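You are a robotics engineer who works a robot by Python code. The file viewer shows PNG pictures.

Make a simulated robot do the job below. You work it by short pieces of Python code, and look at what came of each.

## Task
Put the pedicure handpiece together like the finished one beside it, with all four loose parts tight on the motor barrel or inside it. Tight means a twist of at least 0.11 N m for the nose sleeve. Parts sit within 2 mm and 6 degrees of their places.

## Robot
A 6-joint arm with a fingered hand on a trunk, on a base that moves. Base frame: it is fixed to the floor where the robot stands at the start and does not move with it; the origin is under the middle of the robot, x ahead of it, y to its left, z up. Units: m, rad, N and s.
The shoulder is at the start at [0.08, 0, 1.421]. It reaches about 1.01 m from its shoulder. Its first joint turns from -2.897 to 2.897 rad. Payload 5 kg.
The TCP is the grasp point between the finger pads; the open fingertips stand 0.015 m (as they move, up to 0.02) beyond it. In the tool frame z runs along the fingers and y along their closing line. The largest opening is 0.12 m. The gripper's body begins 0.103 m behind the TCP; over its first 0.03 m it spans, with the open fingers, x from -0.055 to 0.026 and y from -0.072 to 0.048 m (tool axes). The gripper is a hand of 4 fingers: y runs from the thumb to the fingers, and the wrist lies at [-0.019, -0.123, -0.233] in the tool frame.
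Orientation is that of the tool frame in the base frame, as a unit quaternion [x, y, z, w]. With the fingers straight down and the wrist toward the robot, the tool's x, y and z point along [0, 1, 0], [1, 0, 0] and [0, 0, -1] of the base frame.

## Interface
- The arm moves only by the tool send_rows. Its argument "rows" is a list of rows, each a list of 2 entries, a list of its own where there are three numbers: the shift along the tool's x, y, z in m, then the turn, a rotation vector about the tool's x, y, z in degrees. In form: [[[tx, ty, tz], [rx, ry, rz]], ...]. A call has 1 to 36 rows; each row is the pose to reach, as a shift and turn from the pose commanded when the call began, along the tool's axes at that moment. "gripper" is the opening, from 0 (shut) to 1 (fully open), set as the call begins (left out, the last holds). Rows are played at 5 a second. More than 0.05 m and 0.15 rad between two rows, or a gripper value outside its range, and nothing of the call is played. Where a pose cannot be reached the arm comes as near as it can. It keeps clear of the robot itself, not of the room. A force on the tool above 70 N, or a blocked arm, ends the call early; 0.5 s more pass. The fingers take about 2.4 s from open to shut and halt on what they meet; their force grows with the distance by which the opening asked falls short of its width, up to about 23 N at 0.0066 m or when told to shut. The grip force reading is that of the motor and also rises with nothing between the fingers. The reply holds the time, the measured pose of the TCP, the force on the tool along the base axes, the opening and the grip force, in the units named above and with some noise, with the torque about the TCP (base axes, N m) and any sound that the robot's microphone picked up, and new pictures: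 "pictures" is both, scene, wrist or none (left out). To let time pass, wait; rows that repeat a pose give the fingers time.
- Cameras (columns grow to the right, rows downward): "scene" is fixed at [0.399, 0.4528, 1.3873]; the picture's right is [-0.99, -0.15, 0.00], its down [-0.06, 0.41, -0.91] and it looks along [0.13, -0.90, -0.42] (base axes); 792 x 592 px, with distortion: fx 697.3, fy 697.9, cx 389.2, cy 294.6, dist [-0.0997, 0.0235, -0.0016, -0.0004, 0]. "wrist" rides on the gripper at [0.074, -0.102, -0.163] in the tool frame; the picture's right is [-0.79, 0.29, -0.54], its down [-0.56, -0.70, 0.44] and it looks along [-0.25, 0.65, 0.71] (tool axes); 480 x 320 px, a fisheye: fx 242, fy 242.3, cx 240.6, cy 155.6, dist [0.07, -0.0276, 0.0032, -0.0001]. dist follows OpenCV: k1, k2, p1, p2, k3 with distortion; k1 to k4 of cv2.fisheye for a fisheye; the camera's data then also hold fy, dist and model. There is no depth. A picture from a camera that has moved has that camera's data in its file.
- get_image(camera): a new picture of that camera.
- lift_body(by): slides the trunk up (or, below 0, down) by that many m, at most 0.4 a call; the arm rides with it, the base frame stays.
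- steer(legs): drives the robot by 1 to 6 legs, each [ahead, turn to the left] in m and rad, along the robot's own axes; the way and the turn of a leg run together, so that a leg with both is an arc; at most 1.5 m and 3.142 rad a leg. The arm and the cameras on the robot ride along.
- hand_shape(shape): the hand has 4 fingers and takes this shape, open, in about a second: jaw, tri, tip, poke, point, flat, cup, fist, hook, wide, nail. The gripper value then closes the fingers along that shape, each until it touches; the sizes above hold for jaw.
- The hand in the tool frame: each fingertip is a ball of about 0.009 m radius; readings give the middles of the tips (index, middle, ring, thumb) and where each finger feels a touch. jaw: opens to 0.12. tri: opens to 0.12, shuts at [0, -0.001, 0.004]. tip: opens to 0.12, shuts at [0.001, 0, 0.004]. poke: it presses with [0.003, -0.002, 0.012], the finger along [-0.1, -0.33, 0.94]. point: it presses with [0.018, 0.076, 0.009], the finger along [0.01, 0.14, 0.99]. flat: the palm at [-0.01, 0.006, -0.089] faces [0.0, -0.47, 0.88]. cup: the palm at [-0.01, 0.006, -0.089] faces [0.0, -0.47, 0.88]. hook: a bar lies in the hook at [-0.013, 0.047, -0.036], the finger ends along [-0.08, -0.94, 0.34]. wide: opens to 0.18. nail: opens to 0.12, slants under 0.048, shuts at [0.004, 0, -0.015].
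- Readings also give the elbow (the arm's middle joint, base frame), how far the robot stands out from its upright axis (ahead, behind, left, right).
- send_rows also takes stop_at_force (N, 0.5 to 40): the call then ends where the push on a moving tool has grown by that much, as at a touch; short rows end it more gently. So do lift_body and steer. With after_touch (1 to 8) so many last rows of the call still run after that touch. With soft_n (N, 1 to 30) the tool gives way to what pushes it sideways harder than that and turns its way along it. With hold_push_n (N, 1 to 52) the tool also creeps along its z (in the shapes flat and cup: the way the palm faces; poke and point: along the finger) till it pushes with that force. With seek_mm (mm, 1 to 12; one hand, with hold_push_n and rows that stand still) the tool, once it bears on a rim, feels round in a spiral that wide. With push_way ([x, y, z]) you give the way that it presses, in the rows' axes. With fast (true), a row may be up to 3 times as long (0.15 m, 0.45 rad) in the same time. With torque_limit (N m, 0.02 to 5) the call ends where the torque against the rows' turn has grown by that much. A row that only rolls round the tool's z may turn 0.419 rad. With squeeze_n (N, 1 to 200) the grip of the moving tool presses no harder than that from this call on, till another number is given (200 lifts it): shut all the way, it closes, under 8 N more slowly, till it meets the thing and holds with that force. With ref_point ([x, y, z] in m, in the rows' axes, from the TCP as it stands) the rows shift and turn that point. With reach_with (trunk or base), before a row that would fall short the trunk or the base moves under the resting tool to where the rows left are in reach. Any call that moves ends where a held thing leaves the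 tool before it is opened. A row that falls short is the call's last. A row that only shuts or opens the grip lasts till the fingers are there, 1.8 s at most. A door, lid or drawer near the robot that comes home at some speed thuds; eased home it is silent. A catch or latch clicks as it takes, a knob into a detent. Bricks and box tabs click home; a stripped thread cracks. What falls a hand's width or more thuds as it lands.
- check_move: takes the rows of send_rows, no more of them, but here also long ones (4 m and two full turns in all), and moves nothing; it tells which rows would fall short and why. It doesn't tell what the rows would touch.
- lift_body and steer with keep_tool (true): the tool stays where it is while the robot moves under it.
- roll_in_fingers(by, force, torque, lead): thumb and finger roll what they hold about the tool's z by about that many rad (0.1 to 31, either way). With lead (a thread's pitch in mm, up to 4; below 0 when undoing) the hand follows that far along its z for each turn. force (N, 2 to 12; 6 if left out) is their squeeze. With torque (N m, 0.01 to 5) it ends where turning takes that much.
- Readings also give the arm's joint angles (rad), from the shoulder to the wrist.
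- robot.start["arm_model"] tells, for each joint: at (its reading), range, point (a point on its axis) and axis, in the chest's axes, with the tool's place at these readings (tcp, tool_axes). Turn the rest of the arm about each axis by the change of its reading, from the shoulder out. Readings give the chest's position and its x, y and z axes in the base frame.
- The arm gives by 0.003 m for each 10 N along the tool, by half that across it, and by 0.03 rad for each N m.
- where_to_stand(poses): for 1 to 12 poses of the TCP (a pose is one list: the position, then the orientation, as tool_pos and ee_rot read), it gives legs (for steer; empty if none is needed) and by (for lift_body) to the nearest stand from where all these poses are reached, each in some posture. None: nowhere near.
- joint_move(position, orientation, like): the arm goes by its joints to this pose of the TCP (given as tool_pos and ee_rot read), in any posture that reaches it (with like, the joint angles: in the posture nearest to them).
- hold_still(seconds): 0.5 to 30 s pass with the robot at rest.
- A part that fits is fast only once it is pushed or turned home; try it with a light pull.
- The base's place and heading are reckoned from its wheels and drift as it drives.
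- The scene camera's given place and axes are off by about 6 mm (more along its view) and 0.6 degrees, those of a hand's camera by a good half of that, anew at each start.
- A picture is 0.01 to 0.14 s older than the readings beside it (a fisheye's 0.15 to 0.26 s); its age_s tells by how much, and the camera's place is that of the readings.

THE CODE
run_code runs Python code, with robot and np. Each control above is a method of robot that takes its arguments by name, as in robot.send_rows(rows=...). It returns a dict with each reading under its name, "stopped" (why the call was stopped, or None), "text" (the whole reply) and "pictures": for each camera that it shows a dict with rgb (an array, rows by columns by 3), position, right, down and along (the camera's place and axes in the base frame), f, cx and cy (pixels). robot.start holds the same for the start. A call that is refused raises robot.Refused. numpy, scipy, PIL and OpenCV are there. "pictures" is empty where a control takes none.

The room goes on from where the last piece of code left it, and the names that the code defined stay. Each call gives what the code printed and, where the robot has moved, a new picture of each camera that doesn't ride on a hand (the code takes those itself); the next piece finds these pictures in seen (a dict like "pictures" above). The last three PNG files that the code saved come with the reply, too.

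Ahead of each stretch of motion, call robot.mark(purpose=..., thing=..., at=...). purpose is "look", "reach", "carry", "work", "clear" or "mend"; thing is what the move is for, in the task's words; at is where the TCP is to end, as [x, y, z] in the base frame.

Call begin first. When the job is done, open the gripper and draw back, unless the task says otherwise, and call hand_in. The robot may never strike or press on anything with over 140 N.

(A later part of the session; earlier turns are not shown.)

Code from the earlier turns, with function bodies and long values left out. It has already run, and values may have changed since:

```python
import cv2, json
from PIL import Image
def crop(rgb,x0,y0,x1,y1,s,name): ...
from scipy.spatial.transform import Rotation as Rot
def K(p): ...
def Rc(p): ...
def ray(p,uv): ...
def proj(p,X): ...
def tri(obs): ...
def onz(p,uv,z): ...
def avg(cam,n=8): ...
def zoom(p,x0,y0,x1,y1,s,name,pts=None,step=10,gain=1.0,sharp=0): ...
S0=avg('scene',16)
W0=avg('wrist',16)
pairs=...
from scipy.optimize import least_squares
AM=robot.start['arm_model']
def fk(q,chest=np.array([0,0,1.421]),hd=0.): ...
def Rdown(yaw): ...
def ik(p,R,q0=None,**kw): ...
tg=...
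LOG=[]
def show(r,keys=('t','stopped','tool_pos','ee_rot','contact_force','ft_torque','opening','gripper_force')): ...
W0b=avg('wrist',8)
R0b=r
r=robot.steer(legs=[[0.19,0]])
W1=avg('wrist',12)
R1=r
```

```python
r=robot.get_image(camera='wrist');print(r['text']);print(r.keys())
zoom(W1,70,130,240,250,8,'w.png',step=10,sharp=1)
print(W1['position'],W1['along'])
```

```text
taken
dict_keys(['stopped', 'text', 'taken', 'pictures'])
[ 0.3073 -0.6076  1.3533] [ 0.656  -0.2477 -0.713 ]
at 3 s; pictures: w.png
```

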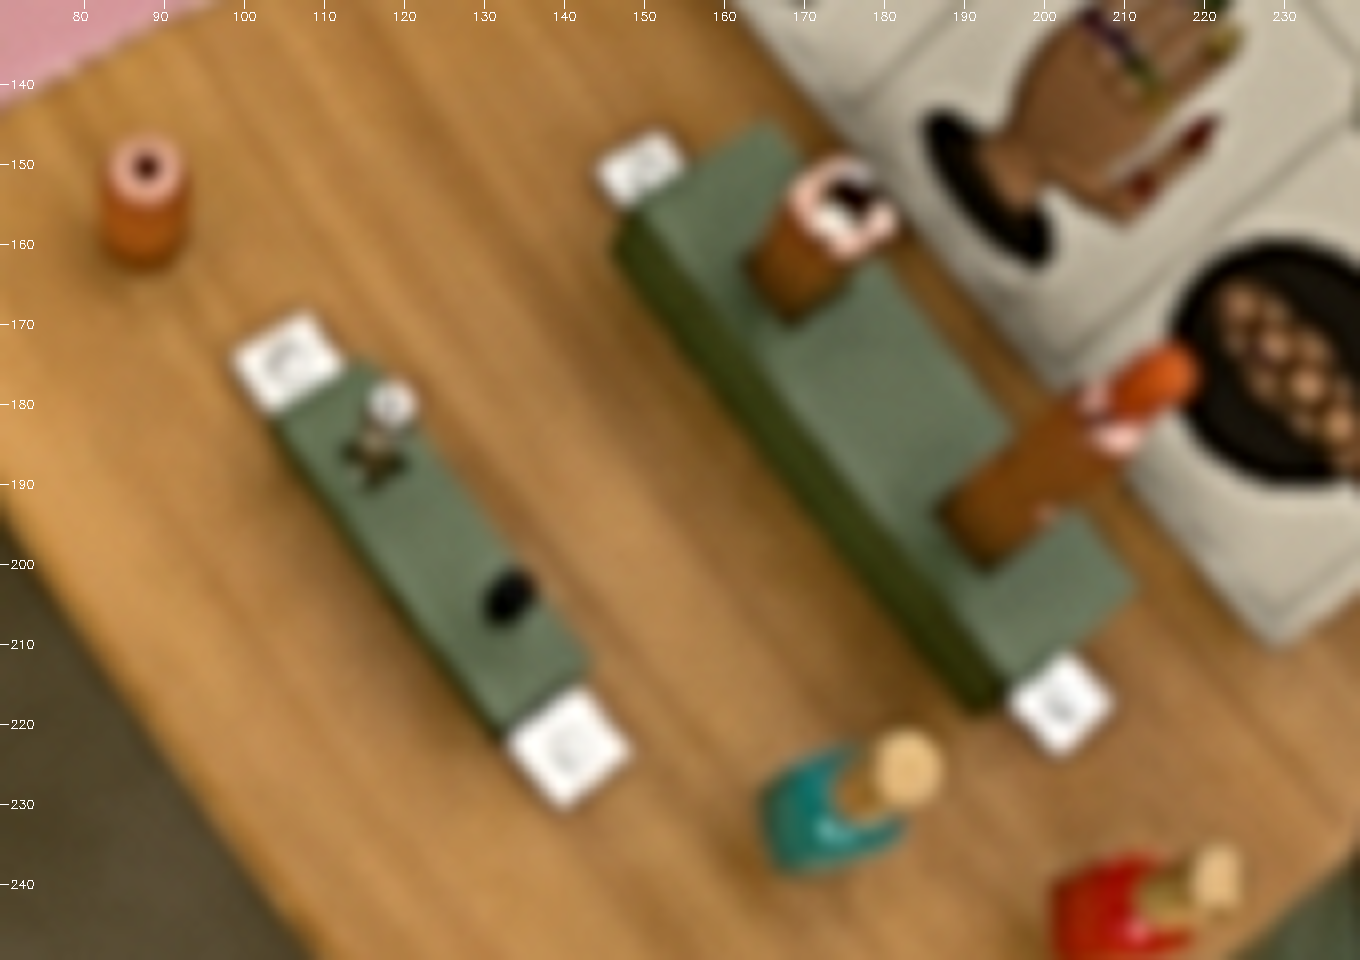

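```python
for k,b in {'sleeve_top':(87.8,150.3),'chuck_top':(118.5,179.8),'barrel_top':(175.8,154),'mand_head':(133.2,204),'teal_top':(183,225.6),'red_top':(221.5,239.2),'cap':(42.3,34.3)}.items():
    print(k,*tri([(S0,pairs[k][0]),(W1,b)]),*tri([(W0,pairs[k][1]),(W1,b)]))
from scipy.spatial.transform import Slerp
LAST=R1
def pose(r=None):
    r=r or LAST
    return np.array(r['tool_pos']),Rot.from_quat(r['ee_rot']).as_matrix()
def mkrows(p0,R0,wps,R1=None,v=0.15,w=0.55,minrows=2,blend=0.03):
    # smooth path through waypoints, eased at both ends
    pts=[np.array(p0,float)]+[np.array(a,float) for a in wps]
    path=[pts[0]]
    for i in range(1,len(pts)-1):
        a,b,c=pts[i-1],pts[i],pts[i+1]
        d=min(blend,.5*np.linalg.norm(b-a),.5*np.linalg.norm(c-b))
        s=b+(a-b)/max(np.linalg.norm(a-b),1e-9)*d;e=b+(c-b)/max(np.linalg.norm(c-b),1e-9)*d
        for t in np.linspace(0,1,9): path.append((1-t)**2*s+2*t*(1-t)*b+t*t*e)
    path.append(pts[-1]);path=np.array(path)
    L=np.r_[0,np.cumsum(np.linalg.norm(np.diff(path,axis=0),axis=1)+1e-9)]
    rv=np.zeros(3) if R1 is None else Rot.from_matrix(R0.T@R1).as_rotvec()
    n=int(min(36,max(minrows,np.ceil(1.5*max(L[-1]/v,np.linalg.norm(rv)/w)*5))))
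    rows=[]
    for i in range(1,n+1):
        t=i/n;s=3*t*t-2*t**3
        p=np.array([np.interp(s*L[-1],L,path[:,j]) for j in range(3)])
        rows.append([list(map(float,R0.T@(p-p0))),list(map(float,np.degrees(rv*s)))])
    return rows
def send(rows,quiet=False,**kw):
    global LAST
    r=robot.send_rows(rows=rows,**kw);LAST=r;LOG.append(r)
    if not quiet: brief(r)
    return r
def brief(r):
    skip=('elbow','trunk','robot x','stands','chest','shape')
    print(' | '.join(l for l in r['text'].split('\n') if not l.startswith(skip)))
def go(wps,R1=None,v=0.15,w=0.55,minrows=2,blend=0.03,hold=0,**kw):
    p0,R0=pose()
    wps=np.array(wps,float).reshape(-1,3)
    rows=mkrows(p0,R0,wps,R1,v,w,minrows,blend);rows+=[rows[-1]]*hold
    return send(rows,**kw)
def rel(d,n=2,hold=0,rv=None,**kw):
    p0,R0=pose();d=R0.T@np.array(d,float);rv=np.zeros(3) if rv is None else R0.T@np.array(rv,float)
    rows=[[list(map(float,d*i/n)),list(map(float,rv*i/n))] for i in range(1,n+1)];rows+=[rows[-1]]*hold
    return send(rows,**kw)
robot.mark(purpose='reach',thing='chuck (spindle) in the rack',at=[0.485,-0.557,0.908])
r=go([[0.485,-0.557,1.02],[0.485,-0.557,0.975]],Rdown(0),v=0.2,gripper=0.28)
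S2=avg('scene',12);W2=avg('wrist',12);R2=r
zoom(W2,0,0,480,320,3,'w.png',step=20,sharp=1)
```

```text
sleeve_top [ 0.504  -0.4707  0.8959] [0.0008, 0.0008] [ 0.5012 -0.472   0.9005] [0.0001, 0.0001]
chuck_top [ 0.4837 -0.558   0.9153] [0.0012, 0.0012] [ 0.4811 -0.5581  0.9187] [0.0002, 0.0002]
barrel_top [ 0.5863 -0.6216  0.9439] [0.0015, 0.0015] [ 0.5857 -0.6213  0.9421] [0.0002, 0.0002]
mand_head [ 0.4664 -0.6054  0.8982] [0.0015, 0.0015] [ 0.4634 -0.6051  0.9025] [0.0002, 0.0002]
teal_top [ 0.4685 -0.7024  0.9365] [0.0018, 0.0018] [ 0.4641 -0.6996  0.9429] [0.001, 0.001]
red_top [ 0.4836 -0.7831  0.9367] [0.0017, 0.0017] [ 0.4795 -0.7801  0.9421] [0.0002, 0.0002]
cap [ 0.6919 -0.1162  0.8654] [0.0011, 0.0011] [ 0.6901 -0.12    0.8693] [0.0003, 0.0003]
t: 5.1 | tool_pos: [0.4872, -0.5572, 0.9729] | ee_rot: [0.709, 0.705, 0.0, -0.001] | contact_force: [0.2, -0.2, -1.0] | ft_torque: [-0.01, -0.02, 0.0] | opening: 0.0331 | gripper_force: 0.0 | fingertips: [[0.0113, 0.025, 0.0048], [-0.0113, 0.0255, 0.0033], [-0.0332, -0.0082, -0.0653], [-0.0005, -0.0273, 0.0043]] | joint angles: [1.421, 0.588, 0.0, 1.401, 0.656, -1.813, -1.189] | joints allow a turn about the tool's z of: [2.618, -0.524]
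at 5 s; pictures: scene, w.png
```

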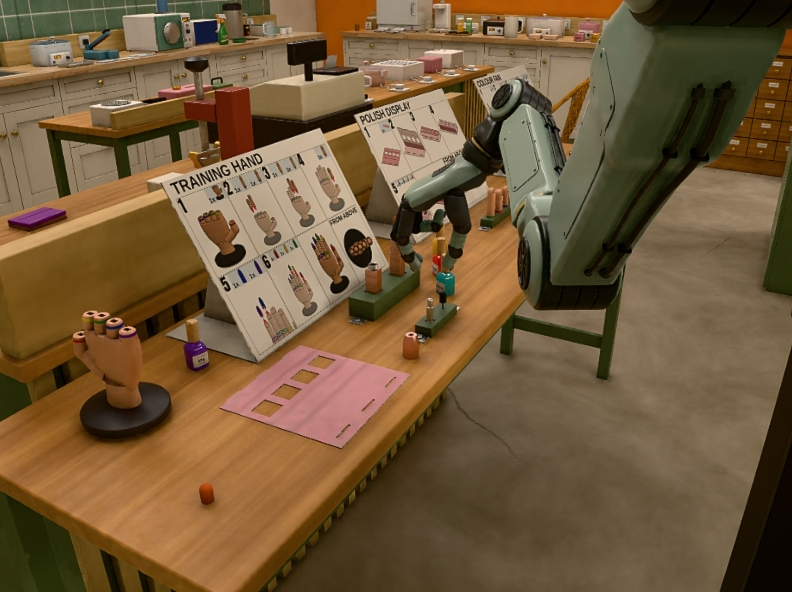

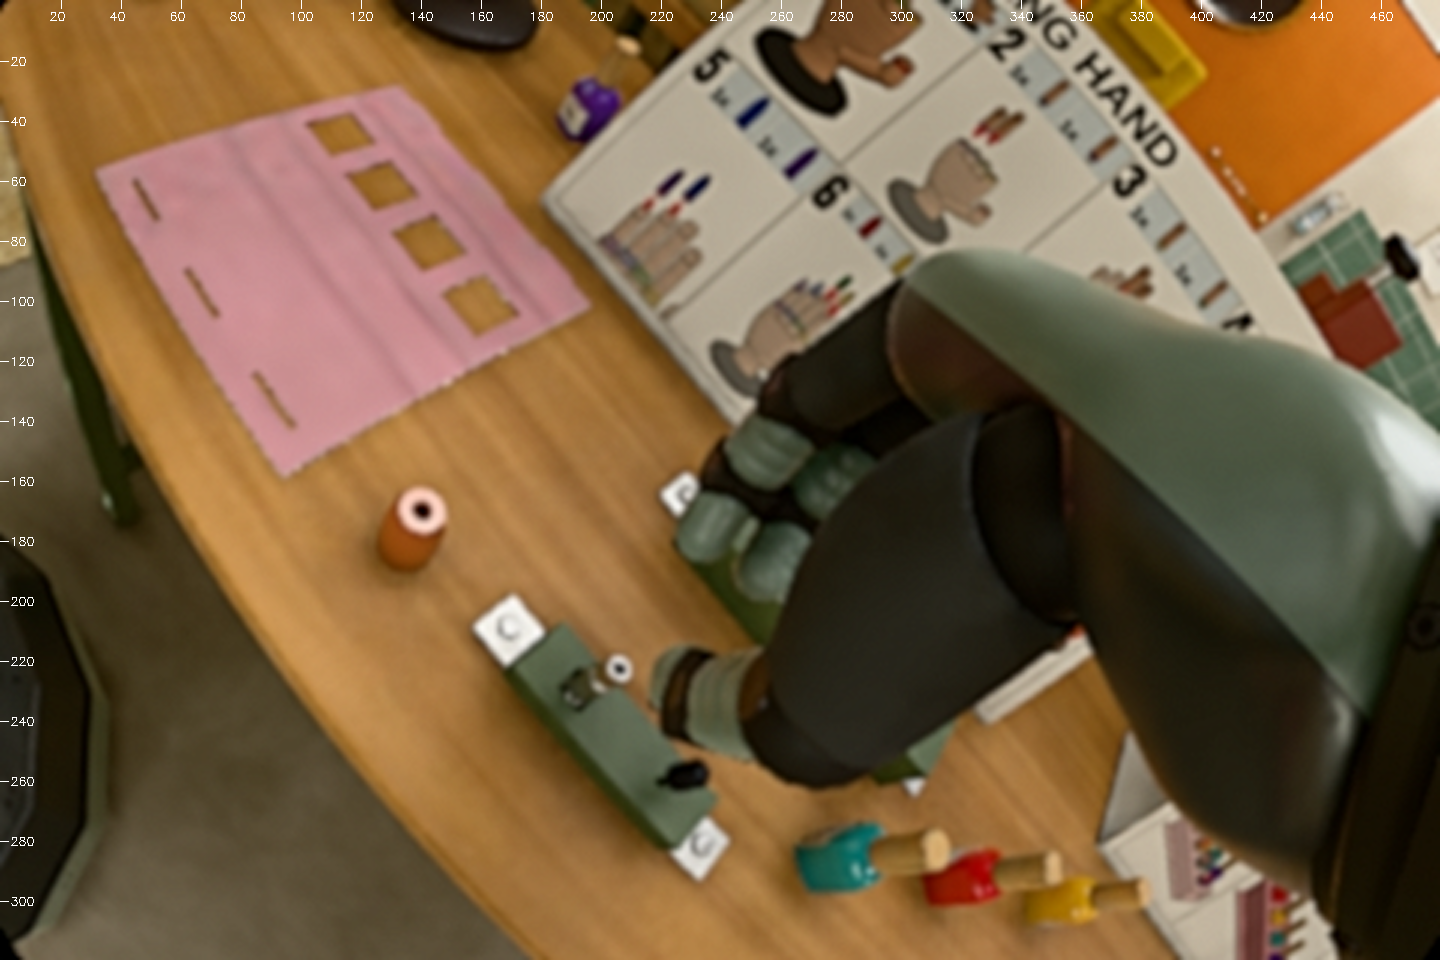

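```python
def tips(r):
    p,R=pose(r);return np.array(r['fingertips'])@R.T+p
def ballpts(p,C,rad=0.009,n=24):
    d=C-p['position'];d/=np.linalg.norm(d);a=np.cross(d,[0,0,1.]);a/=np.linalg.norm(a);b=np.cross(d,a)
    t=np.linspace(0,2*np.pi,n,endpoint=False)
    return proj(p,C+rad*(np.outer(np.cos(t),a)+np.outer(np.sin(t),b)))
def zoom(p,x0,y0,x1,y1,s,name,pts=None,step=10,gain=1.0,sharp=0,gamma=1.0):
    rgb=p['rgb'].astype(np.float32)
    if sharp: rgb=rgb+sharp*(rgb-cv2.GaussianBlur(rgb,(0,0),1.3))
    rgb=(255*(np.clip(rgb*gain,0,255)/255)**gamma).astype(np.uint8)
    im=cv2.resize(rgb[y0:y1,x0:x1],None,fx=s,fy=s,interpolation=cv2.INTER_CUBIC).copy()
    f=lambda u,v:(int(round((u-x0+.5)*s-.5)),int(round((v-y0+.5)*s-.5)))
    for u in range((x0//step+1)*step,x1,step):
        a=f(u,y0);cv2.line(im,(a[0],0),(a[0],8),(255,255,255),1);cv2.putText(im,str(u),(a[0]-12,20),0,.4,(255,255,255),1)
    for v in range((y0//step+1)*step,y1,step):
        a=f(x0,v);cv2.line(im,(0,a[1]),(8,a[1]),(255,255,255),1);cv2.putText(im,str(v),(10,a[1]+4),0,.4,(255,255,255),1)
    if pts is not None:
        for u,v in np.array(pts).reshape(-1,2): cv2.circle(im,f(u,v),1,(0,255,255),-1)
    Image.fromarray(im).save(name)
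T=tips(R2)
zoom(S2,385,225,475,325,11,'a.png',pts=np.vstack([ballpts(S2,c) for c in T]),gain=1.3,gamma=.8)
zoom(W2,150,135,290,295,8,'w.png',pts=np.vstack([ballpts(W2,c) for c in T]),sharp=1,gamma=.8)
print(S2['position'],W2['position'])
```

```text
[0.399  0.4528 1.3873] [ 0.3864 -0.4838  1.1359]
at 5 s; pictures: a.png, w.png
```

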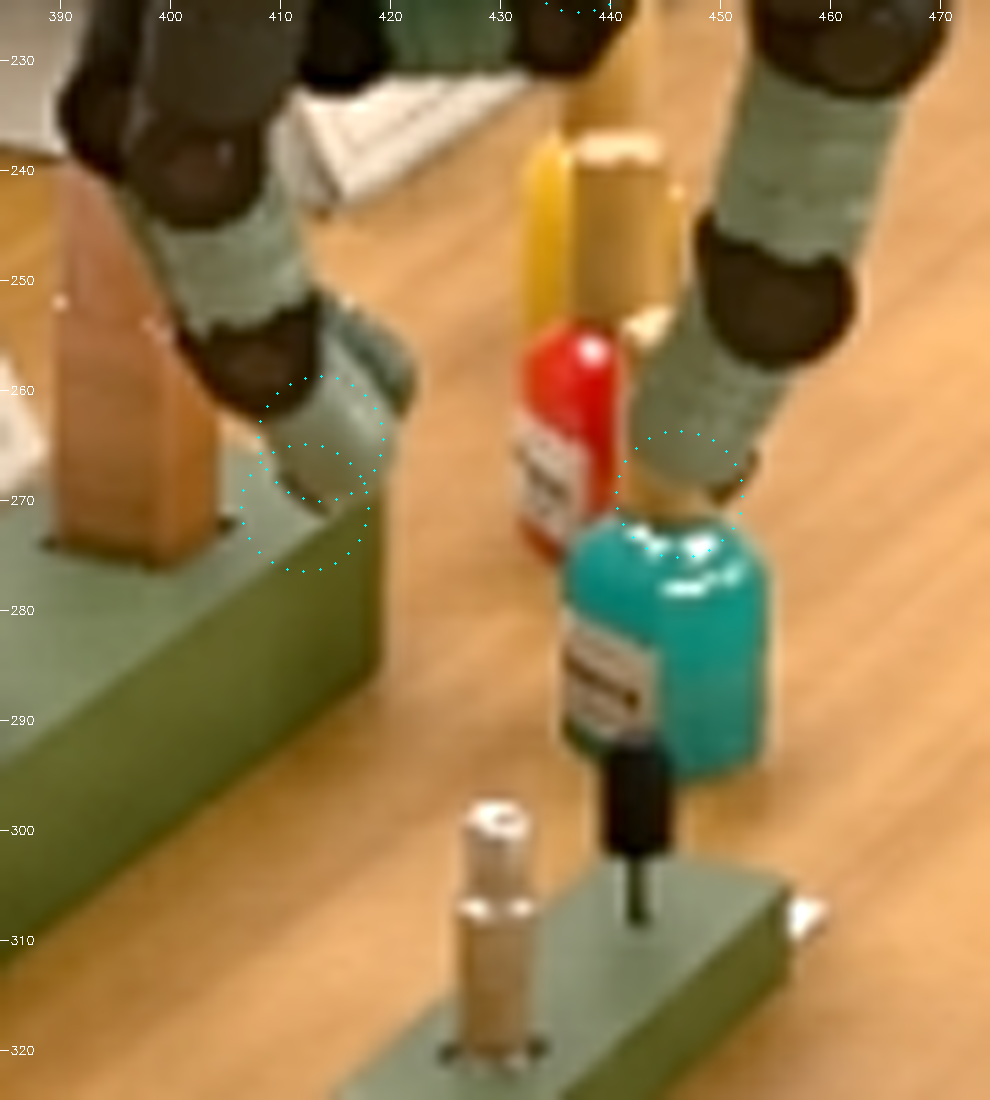

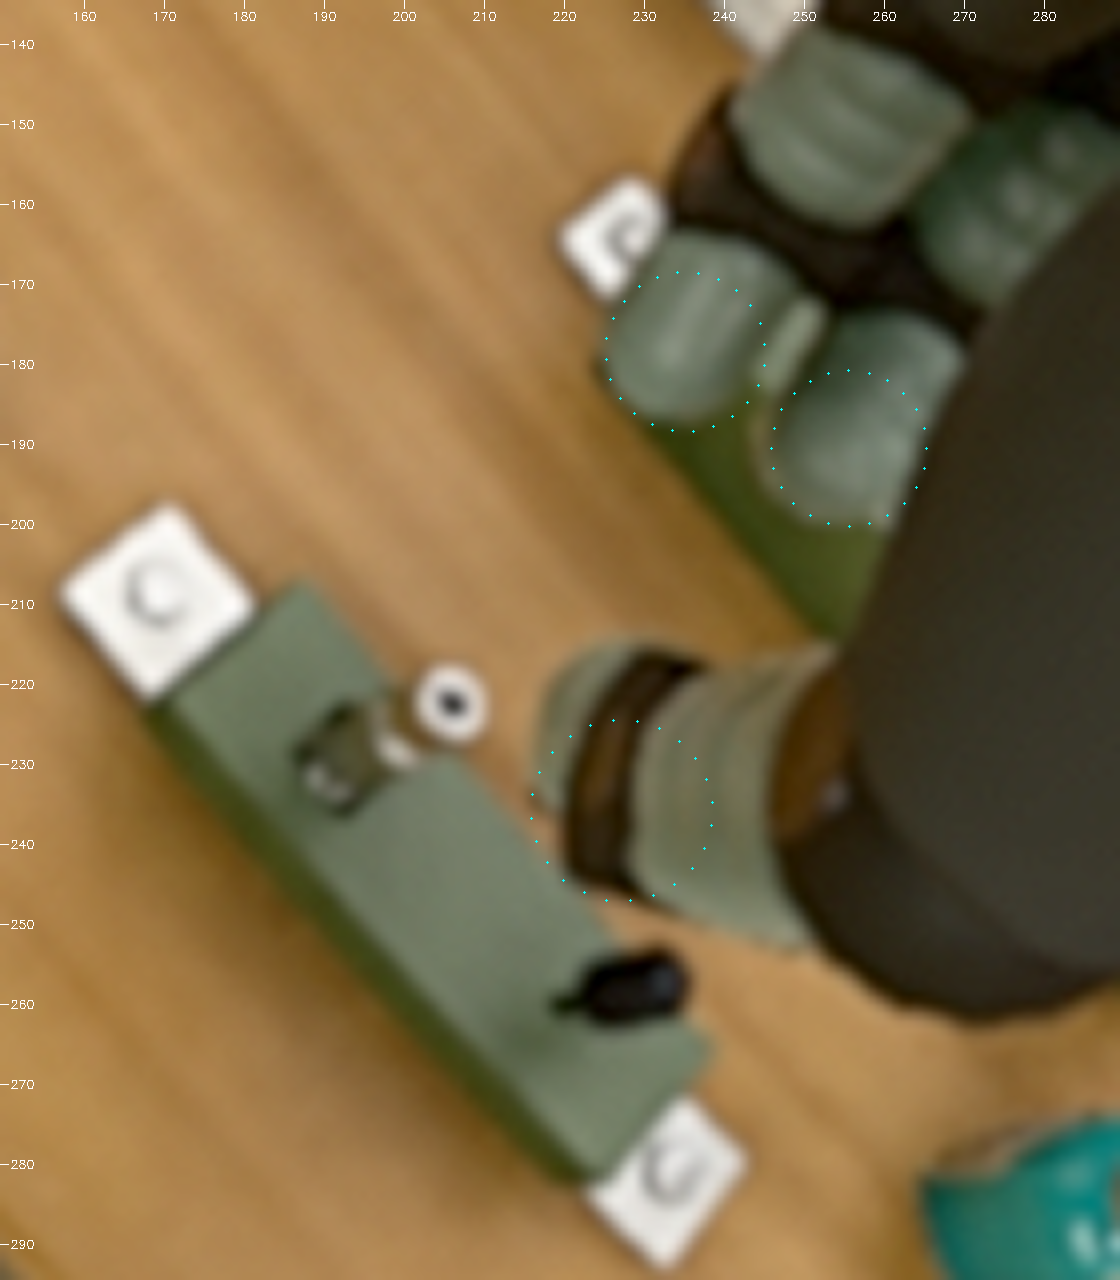

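```python
cp=[tri([(S0,a),(W1,b)]) for a,b in [((184,205),(199,14)),((228,186),(226,42)),((225,283),(161,54)),((257,361),(127,85)),((266,262),(185,81.5))]]
for c in cp:print(c)
C=np.array([c[0] for c in cp]+[[0.5829,-0.7857,0.864]]);c0=C.mean(0);n=np.linalg.svd(C-c0)[2][2];n*=np.sign(n[2]);print(c0,n,(C-c0)@n)
def gray(p): return cv2.cvtColor(p['rgb'],cv2.COLOR_RGB2GRAY).astype(np.float32)
def patch(p,X,e1,e2,half,res,img=None):
    g=np.arange(-half,half+1e-9,res);a,b=np.meshgrid(g,g)
    uv=proj(p,X+a.reshape(-1,1)*e1+b.reshape(-1,1)*e2).astype(np.float32).reshape(len(g),len(g),2)
    return cv2.remap(p['rgb'] if img is None else img,uv[...,0],uv[...,1],cv2.INTER_CUBIC,borderValue=0)
ce1=np.cross([0,0,1.],n);ce1/=np.linalg.norm(ce1);ce2=np.cross(ce1,n)
te1=np.array([-0.385,-0.923,0]);te2=np.array([-0.923,0.385,0])
ce1=ce1*np.sign(ce1@te1);ce2=ce2*np.sign(-ce2[2])
cc=np.array([0.72,-0.63,0.98]);cc=cc-n*((cc-c0)@n)
row1=np.hstack([patch(p,cc,ce1,ce2,0.22,0.001) for p in(S0,W0,W1,W2)])
row2=np.hstack([patch(p,np.array([0.58,-0.45,0.861]),te1,te2,0.22,0.001) for p in(S0,W0,W1,W2)])
Image.fromarray(np.vstack([row1,row2])).save('a.png')
```

```text
(array([ 0.8426, -0.4699,  1.0844]), [0.0007, 0.0007])
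(array([ 0.8087, -0.5646,  1.0863]), [0.0009, 0.0009])
(array([ 0.7814, -0.4498,  0.9702]), [0.0013, 0.0013])
(array([ 0.7289, -0.4137,  0.8621]), [0.0008, 0.0008])
(array([ 0.7478, -0.542 ,  0.9705]), [0.0002, 0.0002])
[ 0.7487 -0.5376  0.9729] [-0.8067  0.3179  0.4981] [ 0.0013 -0.0005  0.0002  0.0002 -0.0019  0.0006]
at 5 s; pictures: a.png
```

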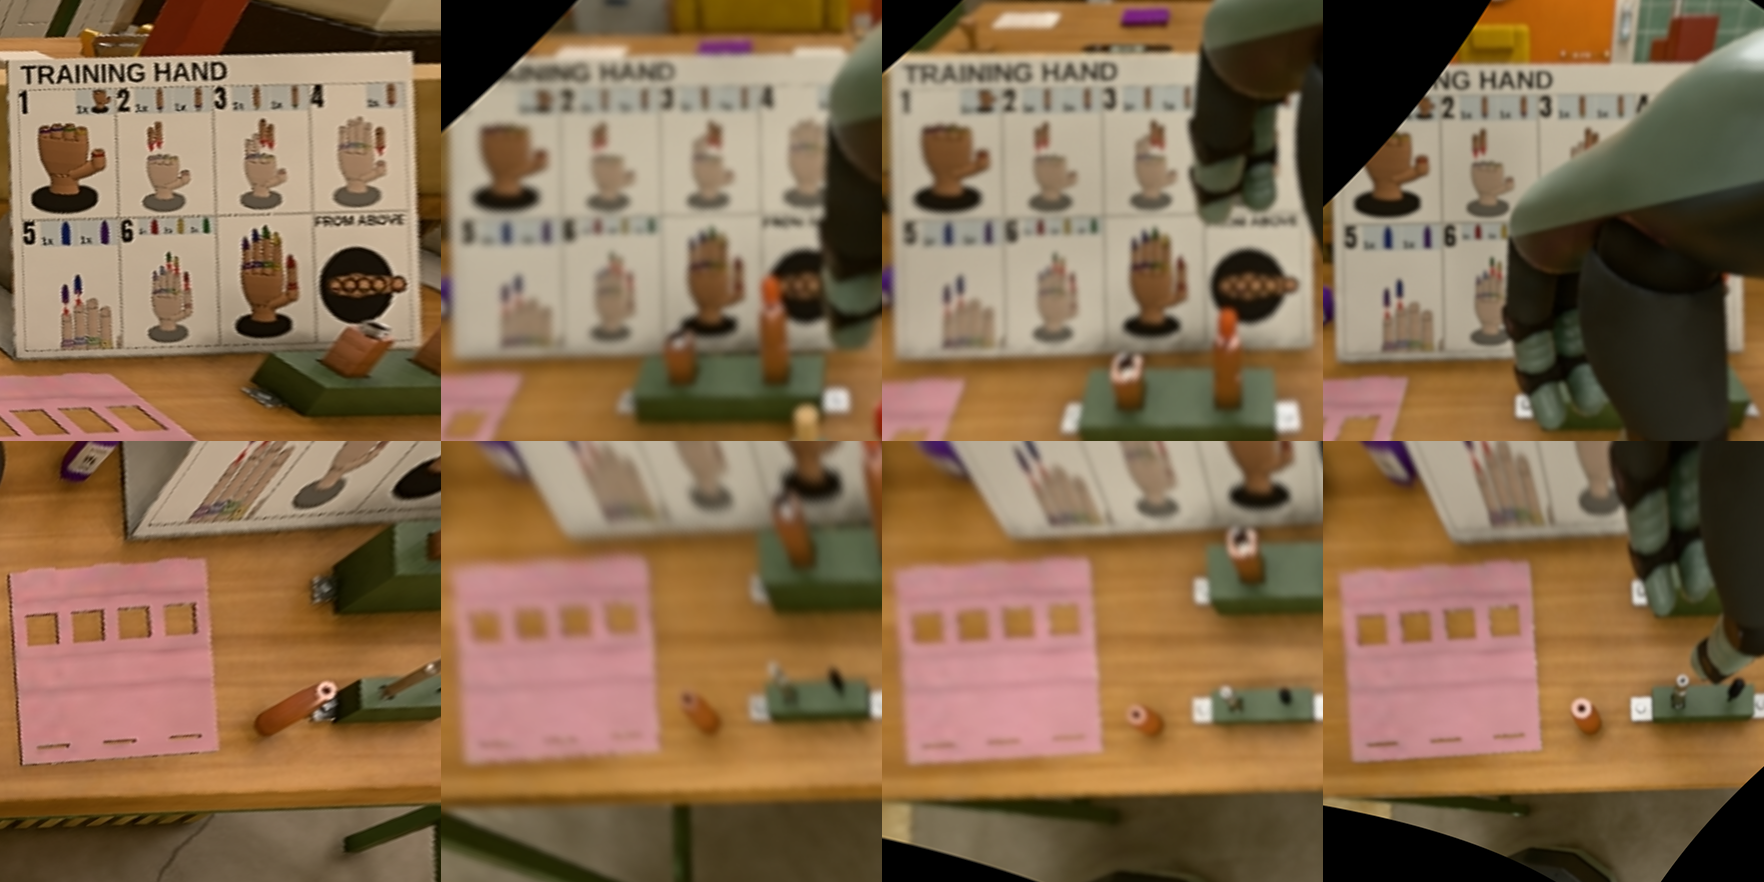

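```python
tc=np.array([0.58,-0.45,0.861])
FE={}
for i,(u,v) in enumerate([(25,103),(123,101),(220,99),(317,97),(30,234),(127,230),(66,233),(106,232),(62,195),(80,140),(160,135),(165,195),(262,135),(265,195),(72,292),(172,270),(172,325),(262,245),(266,322),(358,265),(192,71),(120,73),(180,227)]):
    FE['c%d'%i]=(cc+(u-220)*.001*ce1+(v-220)*.001*ce2,ce1,ce2)
for i,(u,v) in enumerate([(42,188),(88,185),(134,181),(181,178),(53,305),(120,300),(186,295),(10,132),(205,119),(217,309),(23,323)]):
    FE['t%d'%i]=(tc+(u-220)*.001*te1+(v-220)*.001*te2,te1,te2)
def match(pref,p,X,e1,e2,half=0.02,srch=0.016,res=0.0005,Xp=None):
    Xp=X if Xp is None else Xp
    A=cv2.GaussianBlur(patch(pref,X,e1,e2,half,res).astype(np.float32),(0,0),2.5)
    B=patch(p,Xp,e1,e2,half+srch,res)
    if (B.sum(2)==0).mean()>.1: return None,0
    B=cv2.GaussianBlur(B.astype(np.float32),(0,0),1.5)
    m=cv2.matchTemplate(B,A,cv2.TM_CCOEFF_NORMED);_,mx,_,(x,y)=cv2.minMaxLoc(m)
    if x in(0,m.shape[1]-1) or y in(0,m.shape[0]-1): return None,0
    dx=.5*(m[y,x-1]-m[y,x+1])/(m[y,x-1]-2*mx+m[y,x+1]);dy=.5*(m[y-1,x]-m[y+1,x])/(m[y-1,x]-2*mx+m[y+1,x])
    c=(m.shape[0]-1)/2
    return proj(p,Xp+(x+dx-c)*res*e1+(y+dy-c)*res*e2),mx
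VIEWS={'S':S0,'W0':W0,'W1':W1,'W2':W2}
OBS=[]  # (view,feature,uv,sigma)
for k,(X,e1,e2) in FE.items():
    out=[]
    for vn in('W0','W1','W2'):
        uv,s=match(S0,VIEWS[vn],X,e1,e2);out.append(round(s,2))
        if s>0.85: OBS.append((vn,k,uv,0.3))
    OBS.append(('S',k,proj(S0,X),0.3));print(k,out,end='; ')
def blob(p,uv,r=2.5,dark=True,ch=None,it=4):
    g=gray(p) if ch is None else ch
    s=8;uv=np.array(uv,float)
    for _ in range(it):
        t=np.arange(-r,r+1e-6,1/s);a,b=np.meshgrid(t,t);m=a*a+b*b<=r*r
        I=cv2.remap(g,(a+uv[0]).astype(np.float32),(b+uv[1]).astype(np.float32),cv2.INTER_CUBIC)
        I=-I if dark else I
        w=np.clip(I-(I[m].max()+np.percentile(I[m],30))/2,0,None)*m
        uv=uv+[(w*a).sum()/w.sum(),(w*b).sum()/w.sum()]
    return uv
man={'sleeve_top':{'S':blob(S0,(410.6,334.2),2),'W0':blob(W0,(139.3,94.5),2),'W1':blob(W1,(87.8,150.3)),'W2':blob(W2,(140.3,169.7),4)},
'chuck_top':{'S':(429.7,299),'W1':(118.5,179.8),'W2':blob(W2,(206,222.3))},
'teal_top':{'S':(446,254.5),'W0':(217.8,150.3),'W1':(183,225.6)},
'mand_head':{'S':(442.3,297),'W0':blob(W0,(177,135.7),4),'W1':blob(W1,(133.2,204),5),'W2':blob(W2,(229,257.8),9)},
'barrel_top':{'S':(373,263.8),'W1':(175.8,154)},
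'cap':{'S':(206.2,493.3),'W0':(88.3,10),'W1':(42.3,34.3)},
'scrA':{'W0':(151,116.3),'W1':(105.3,174.6),'W2':(169.2,209)},
'scrB':{'W0':(180.3,154.3),'W1':(140.4,223),'W2':(233.2,281)}}
print(man)
for k,d in man.items():
    for vn,uv in d.items(): OBS.append((vn,k,np.array(uv,float),0.3 if k in('sleeve_top','chuck_top','scrA','scrB') else 0.7))
```

```text
c0 [0, 0.93, 0]; c1 [0.87, 0.93, 0]; c2 [0.9, 0.95, 0.98]; c3 [0.96, 0, 0.25]; c4 [0.86, 0.91, 0.95]; c5 [0.9, 0.93, 0.97]; c6 [0.88, 0.93, 0.97]; c7 [0.93, 0.96, 0.99]; c8 [0.92, 0.95, 0.98]; c9 [0.95, 0.97, 0]; c10 [0.93, 0.96, 0.98]; c11 [0.92, 0.96, 0.98]; c12 [0.95, 0.97, 0.64]; c13 [0.93, 0.95, 0.06]; c14 [0.85, 0.93, 0.98]; c15 [0.87, 0.92, 0.35]; c16 [0.93, 0.95, 0.32]; c17 [0.88, 0.93, 0]; c18 [0.92, 0.95, 0.35]; c19 [0.78, 0.96, 0]; c20 [0.61, 0.8, 0.91]; c21 [0.43, 0.75, 0]; c22 [0.9, 0.94, 0.4]; t0 [0.75, 0.81, 0.84]; t1 [0.78, 0.84, 0.87]; t2 [0.79, 0.83, 0.86]; t3 [0.75, 0.81, 0.84]; t4 [0.87, 0.93, 0.96]; t5 [0.84, 0.91, 0.94]; t6 [0.83, 0.88, 0.94]; t7 [0.86, 0.89, 0.91]; t8 [0.97, 0.99, 0.99]; t9 [0.91, 0.93, 0.95]; t10 [0.85, 0.88, 0.91]; {'sleeve_top': {'S': array([410.6587, 334.2401]), 'W0': array([139.1942,  94.3771]), 'W1': array([ 87.8812, 150.451 ]), 'W2': array([140.3039, 169.744 ])}, 'chuck_top': {'S': (429.7, 299), 'W1': (118.5, 179.8), 'W2': array([206.0427, 222.506 ])}, 'teal_top': {'S': (446, 254.5), 'W0': (217.8, 150.3), 'W1': (183, 225.6)}, 'mand_head': {'S': (442.3, 297), 'W0': array([176.4925, 136.08  ]), 'W1': array([132.9429, 204.606 ]), 'W2': array([227.3694, 258.3012])}, 'barrel_top': {'S': (373, 263.8), 'W1': (175.8, 154)}, 'cap': {'S': (206.2, 493.3), 'W0': (88.3, 10), 'W1': (42.3, 34.3)}, 'scrA': {'W0': (151, 116.3), 'W1': (105.3, 174.6), 'W2': (169.2, 209)}, 'scrB': {'W0': (180.3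, 154.3), 'W1': (140.4, 223), 'W2': (233.2, 281)}}
at 5 s; pictures: none, as the robot has not moved
```

```python
CAMP=np.array([0.074,-0.102,-0.163])
p_,R_=pose(R2)
RCT=np.mean([pose(r)[1].T@Rc(w) for r,w in((R2,W2),(R0b,W0b))],0);u_,_,v_=np.linalg.svd(RCT);RCT=u_@v_
CAMP=np.mean([pose(r)[1].T@(w['position']-pose(r)[0]) for r,w in((R2,W2),(R0b,W0b))],0);print(CAMP,RCT.T)
def toolof(w):
    R=Rc(w)@RCT.T;return w['position']-R@CAMP,R
def setcam(p,pos,R):
    q=dict(p);q['position']=pos;q['right'],q['down'],q['along']=R.T;return q
def corr(p,x,odo=None):
    if p['model']=='fisheye':
        t,R=toolof(p)
        pos=t+R@(CAMP+x[0:3]);Rn=R@Rot.from_rotvec(x[3:6]).as_matrix()@RCT
        if odo is not None:
            Q=Rot.from_rotvec(odo[3:6]).as_matrix();pos=Q@pos+odo[:3];Rn=Q@Rn
        return setcam(p,pos,Rn)
    return setcam(p,p['position']+x[6:9],Rot.from_rotvec(x[9:12]).as_matrix()@Rc(p))
def fproj(p,X):
    c=(np.array(X,float).reshape(-1,3)-p['position'])@np.array([p['right'],p['down'],p['along']]).T
    a=c[:,:2]/c[:,2:];r=np.linalg.norm(a,axis=1)+1e-12;d=p['dist']
    if p['model']=='fisheye':
        th=np.arctan(r);a=a*(th*(1+d[0]*th**2+d[1]*th**4+d[2]*th**6+d[3]*th**8)/r)[:,None]
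    else:
        x,y=a.T;k=1+d[0]*r**2+d[1]*r**4+d[4]*r**6
        a=np.c_[x*k+2*d[2]*x*y+d[3]*(r*r+2*x*x),y*k+d[2]*(r*r+2*y*y)+2*d[3]*x*y]
    return a*[p['f'],p['fy']]+[p['cx'],p['cy']]
EXTRA=[]  # (view, world point, uv, sigma)
def BA(verbose=True):
    global CAL,PT
    names=[k for k in dict.fromkeys(o[1] for o in OBS) if sum(o[1]==k for o in OBS)>=2]
    X0=np.array([tri([(VIEWS[o[0]],o[2]) for o in OBS if o[1]==k])[0] for k in names])
    wv=[v for v in VIEWS if v!='S']
    by={v:[o for o in OBS if o[0]==v and o[1] in names] for v in VIEWS}
    ix={v:[names.index(o[1]) for o in by[v]] for v in VIEWS}
    uv={v:np.array([o[2] for o in by[v]]).reshape(-1,2) for v in VIEWS};sg={v:np.array([o[3] for o in by[v]]).reshape(-1,1) for v in VIEWS}
    nc=12+6*len(wv)
    pr=np.r_[[.0025]*3,[.005]*3,[.005,.008,.005],[.009]*3]
    for v in wv: pr=np.r_[pr,([.004,.004,.0005,.001,.001,.004] if v=='W0' else [.0007,.0007,.0005,.0007,.0007,.0007] if v=='W1' else [.0002]*3+[.0001]*3)]
    def cams(x): return {v:corr(VIEWS[v],x,None if v=='S' else x[12+6*wv.index(v):18+6*wv.index(v)]) for v in VIEWS}
    def f(x):
        X=x[nc:].reshape(-1,3);c=cams(x);res=[x[:nc]/pr]
        for v in VIEWS:
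            if len(ix[v]):
                e=((fproj(c[v],X[ix[v]])-uv[v])/sg[v]).ravel();res.append(np.sign(e)*np.sqrt(8*(np.sqrt(1+e*e/4)-1)))
        for v,Xw,u,s in EXTRA: res.append(((fproj(c[v],Xw)-u)/s).ravel())
        return np.concatenate(res)
    r=least_squares(f,np.r_[np.zeros(nc),X0.ravel()],x_scale=0.001)
    CAL=r.x[:12];PT=dict(zip(names,r.x[nc:].reshape(-1,3)));c=cams(r.x)
    sd=np.sqrt(np.diag(np.linalg.inv(r.jac.T@r.jac)))
    if verbose:
        print('cal',r.x[:nc].reshape(-1,6)*1000);print('sd',sd[:12]*1000)
        for v in VIEWS: print(v,'rms',np.sqrt(np.mean((fproj(c[v],r.x[nc:].reshape(-1,3)[ix[v]])-uv[v])**2)).round(2),end=' ')
        print()
        for k in names:
            if not k[1].isdigit() or k[0]=='t': print(k,PT[k])
        for v,Xw,u,s in EXTRA: print(v,(fproj(c[v],Xw)-u).round(1),end=' ')
    return c
c=BA()
T=tips(R2)
Sc=corr(S2,CAL);Wc=corr(W2,CAL)
zoom(Sc,395,235,465,285,14,'a.png',pts=np.vstack([ballpts(Sc,c) for c in T]),gain=1.3,gamma=.8)
zoom(Wc,200,150,280,260,8,'w.png',pts=np.vstack([ballpts(Wc,c) for c in T]),sharp=1,gamma=.8)
```

```text
[ 0.0732 -0.1011 -0.1623] [[-0.7891  0.2904 -0.5413]
 [-0.5614 -0.6988  0.4434]
 [-0.2495  0.6538  0.7144]]
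cal [[-2.0966 -0.7876  0.103  -0.3517 -5.1217  2.5496]
 [ 3.0055 20.5232  0.2515  2.526  -6.3208 -3.066 ]
 [-4.7834 -0.5059 -0.2753  0.3497  0.477   0.9569]
 [ 1.0155 -0.1698 -0.0517 -0.0945  1.1874  0.9441]
 [-0.0757  0.0023  0.0519  0.0025 -0.0298 -0.0202]]
sd [2.4083 2.346  2.3489 2.7234 2.7661 3.3056 3.6363 4.0441 3.6279 3.2487 3.8032 3.3596]
S rms 0.12 W0 rms 0.14 W1 rms 0.15 W2 rms 0.12 
t1 [ 0.6741 -0.3419  0.8467]
t2 [ 0.6594 -0.3862  0.8472]
t4 [ 0.5749 -0.2619  0.8458]
t5 [ 0.5527 -0.3262  0.8463]
t6 [ 0.5308 -0.3894  0.8466]
t7 [ 0.7556 -0.2896  0.8472]
t8 [ 0.6898 -0.4781  0.8471]
t9 [ 0.5052 -0.4131  0.8464]
t10 [ 0.5692 -0.2257  0.846 ]
sleeve_top [ 0.5105 -0.4721  0.8826]
chuck_top [ 0.4895 -0.5615  0.9024]
teal_top [ 0.4739 -0.7087  0.9242]
mand_head [ 0.4714 -0.6094  0.8838]
barrel_top [ 0.5942 -0.6263  0.9327]
cap [ 0.704  -0.1109  0.8513]
scrA [ 0.5017 -0.5268  0.8517]
scrB [ 0.4573 -0.6435  0.8505]
at 5 s; pictures: a.png, w.png
```

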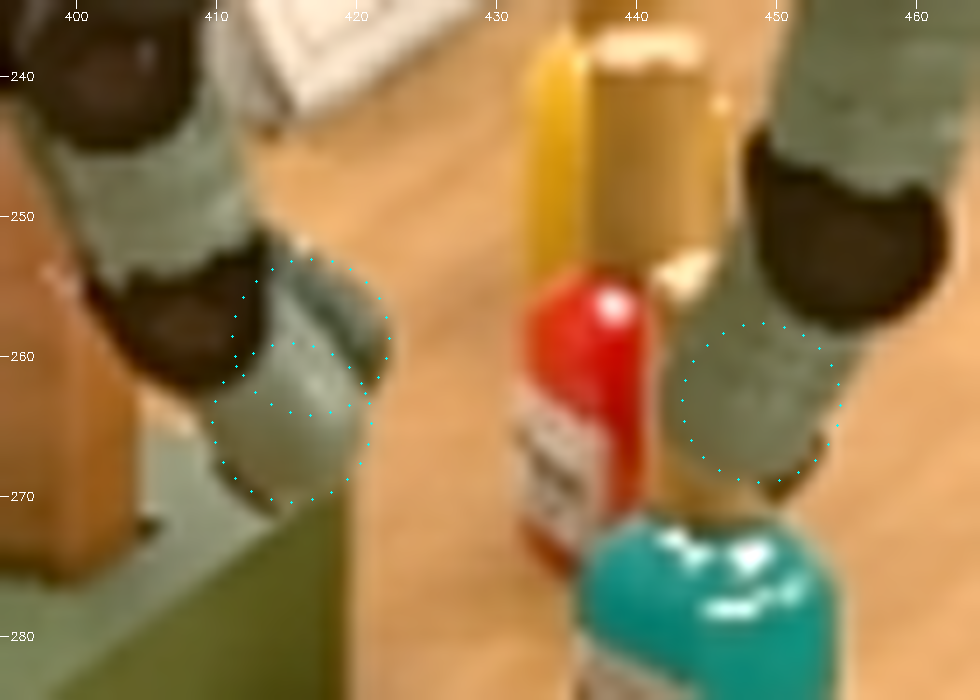

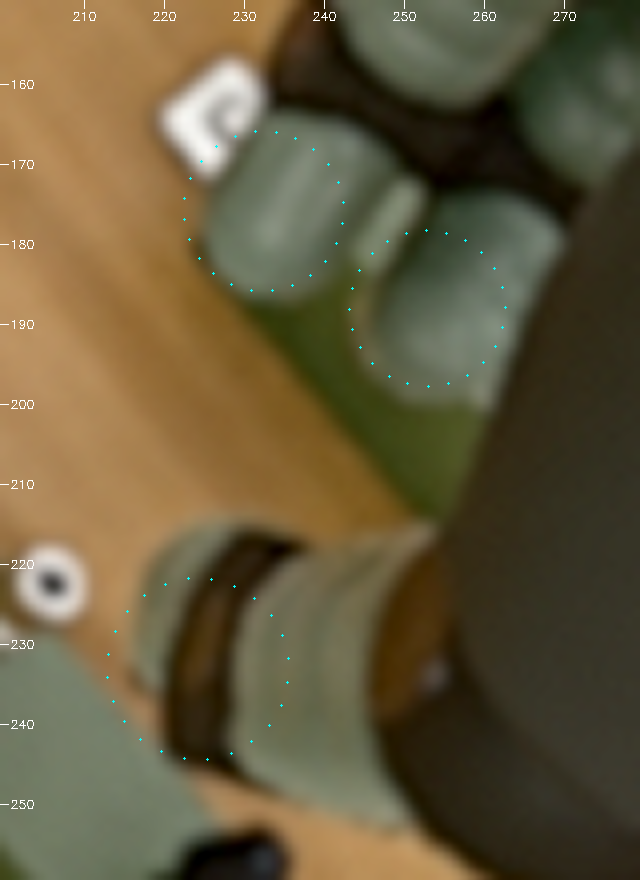

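```python
Tm=np.array(R2['fingertips'])@toolof(W2)[1].T+toolof(W2)[0]
print(Tm-T)
a=fproj(Sc,Tm)
EXTRA=[('S',Tm[0],a[0]+[-.9,.3],.6),('S',Tm[3],a[3]+[-.8,.5],.6),('W2',Tm[0],np.array([234.3,177.]),1.),('W2',Tm[1],np.array([255.5,189.5]),1.2)]
c=BA()
def ring(C,r,n=20,ax=None):
    t=np.linspace(0,2*np.pi,n,endpoint=False);q=r*np.c_[np.cos(t),np.sin(t),0*t]
    if ax is not None: q=q@ax.T
    return np.array(C)+q
ct=PT['chuck_top'];Sc=c['S'];Wc=c['W2']
pts=np.vstack([ring(ct,.005),ring(ct-[0,0,.0135],.006),ring(ct-[0,0,.038],.006)])
zoom(Sc,410,285,460,340,16,'a.png',pts=fproj(Sc,pts),gain=1.2,gamma=.9)
zoom(Wc,175,205,240,270,14,'w.png',pts=fproj(Wc,pts),sharp=1,gamma=.8)
```

```text
[[-0.0004  0.0002  0.0003]
 [-0.0004  0.0002  0.0003]
 [-0.0003  0.0001  0.0003]
 [-0.0004  0.0001  0.0003]]
cal [[ 0.378  -1.8552 -0.9752  0.2222 -4.9223  2.0524]
 [ 2.3361 21.6575  1.4474  2.5552 -4.649  -2.9437]
 [-4.3303 -0.4867 -0.2958  0.3681  0.5807  0.9983]
 [ 1.0724 -0.0754 -0.1311 -0.1057  1.354   0.9805]
 [-0.0883  0.0104  0.0748 -0.0026 -0.0368 -0.02  ]]
sd [1.0187 0.8984 1.1041 2.5466 2.5778 3.0857 3.5288 3.6281 3.3804 3.0496 3.328  3.1075]
S rms 0.13 W0 rms 0.14 W1 rms 0.15 W2 rms 0.13 
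t1 [ 0.6722 -0.3394  0.8483]
t2 [ 0.6575 -0.3837  0.8487]
t4 [ 0.5732 -0.2597  0.8474]
t5 [ 0.551  -0.3239  0.848 ]
t6 [ 0.5292 -0.387   0.8484]
t7 [ 0.7536 -0.2872  0.8487]
t8 [ 0.6879 -0.4754  0.8486]
t9 [ 0.5036 -0.4107  0.8482]
t10 [ 0.5675 -0.2236  0.8476]
sleeve_top [ 0.509  -0.4696  0.8843]
chuck_top [ 0.488  -0.5587  0.9041]
teal_top [ 0.4725 -0.7058  0.926 ]
mand_head [ 0.4699 -0.6066  0.8855]
barrel_top [ 0.5927 -0.6235  0.9342]
cap [ 0.702  -0.1087  0.8529]
scrA [ 0.5003 -0.5241  0.8532]
scrB [ 0.4561 -0.6407  0.852 ]
S [[ 0.2 -0. ]] S [[ 0.1 -0.2]] W2 [[ 0.1 -0. ]] W2 [[-0.8 -0.5]]
at 5 s; pictures: a.png, w.png
```

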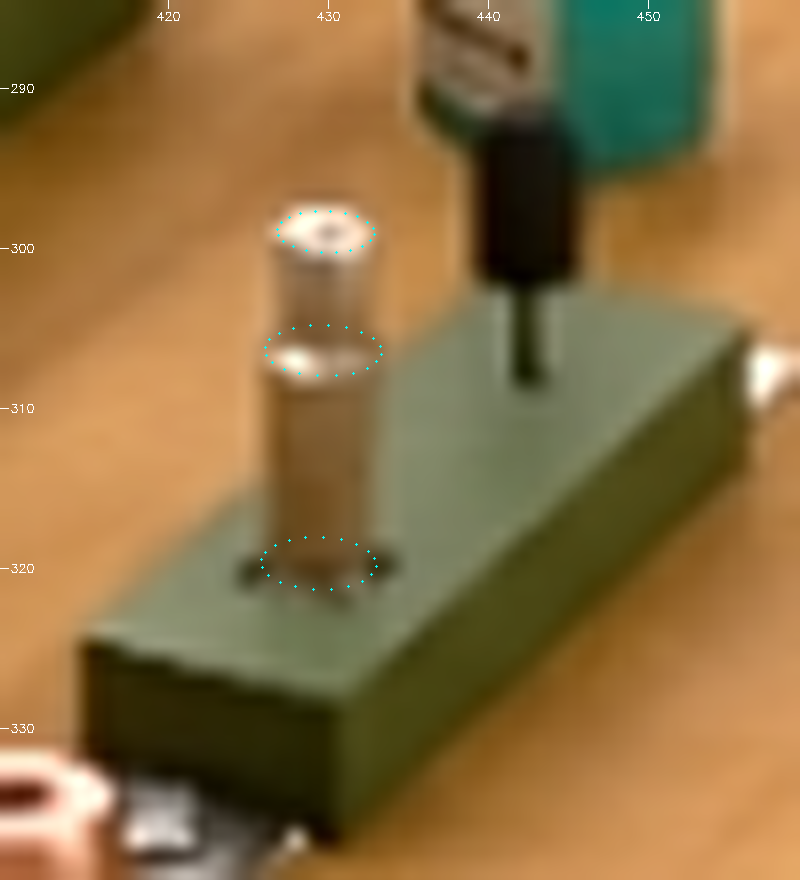

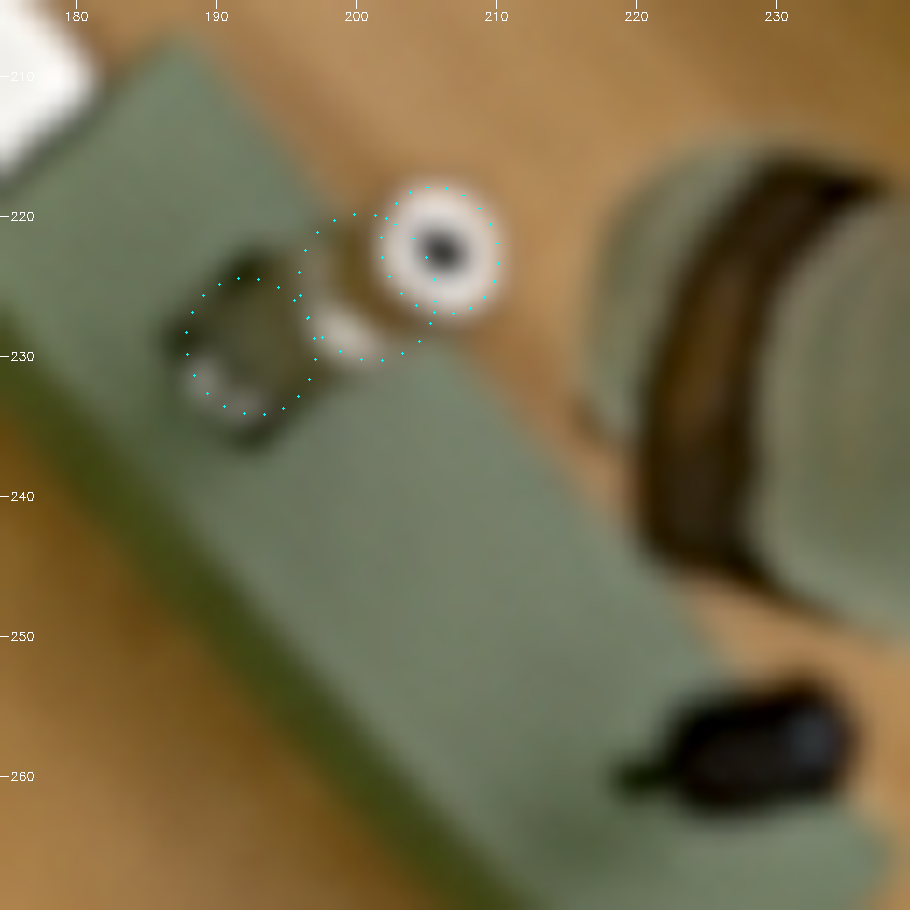

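```python
def snap(n=10):
    S=avg('scene',n);W=avg('wrist',n);return S,W
def gom(W,wps,R1=None,v=0.1,w=0.55,minrows=2,blend=0.03,hold=0,**kw):
    p0,R0=toolof(W)
    rows=mkrows(p0,R0,np.array(wps,float).reshape(-1,3),R1,v,w,minrows,blend);rows+=[rows[-1]]*hold
    return send(rows,**kw)
def st(W):
    p,R=toolof(W);print('tcp',p,'rot dev deg',np.degrees(Rot.from_matrix(R@Rdown(0).T).as_rotvec()).round(2));return p,R
st(W2)
robot.mark(purpose='reach',thing='chuck (spindle) in the rack',at=[0.4854,-0.5587,0.902])
r=gom(W2,[[0.4854,-0.5587,0.902]],Rdown(0),v=0.09,gripper=0.19)
S3,W3=snap();R3=r;st(W3)
Sc=corr(S3,CAL);Wc=corr(W3,CAL);T=tips(r)
zoom(Sc,395,265,465,340,13,'a.png',pts=np.vstack([ballpts(Sc,c) for c in T]+[fproj(Sc,pts)]),gain=1.3,gamma=.8)
zoom(Wc,195,150,285,250,10,'w.png',pts=np.vstack([ballpts(Wc,c) for c in T]+[fproj(Wc,pts)]),sharp=1,gamma=.8)
```

```text
tcp [ 0.4868 -0.5571  0.9732] rot dev deg [ 0.12  0.15 -0.23]
t: 6.8 | tool_pos: [0.4851, -0.558, 0.9031] | ee_rot: [0.704, 0.71, -0.001, 0.001] | contact_force: [-0.1, 0.8, 0.6] | ft_torque: [-0.02, 0.01, -0.02] | opening: 0.0212 | gripper_force: 0.1 | fingertips: [[0.0105, 0.0199, 0.0049], [-0.0109, 0.0194, 0.0047], [-0.0334, -0.008, -0.0654], [0.0005, -0.0209, 0.0038]] | joint angles: [1.422, 0.55, 0.0, 1.258, 0.639, -1.67, -1.311] | joints allow a turn about the tool's z of: [3.142, -1.047]
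tcp [ 0.4859 -0.5588  0.9026] rot dev deg [-0.25  0.1   0.21]
at 7 s; pictures: scene, a.png, w.png
```

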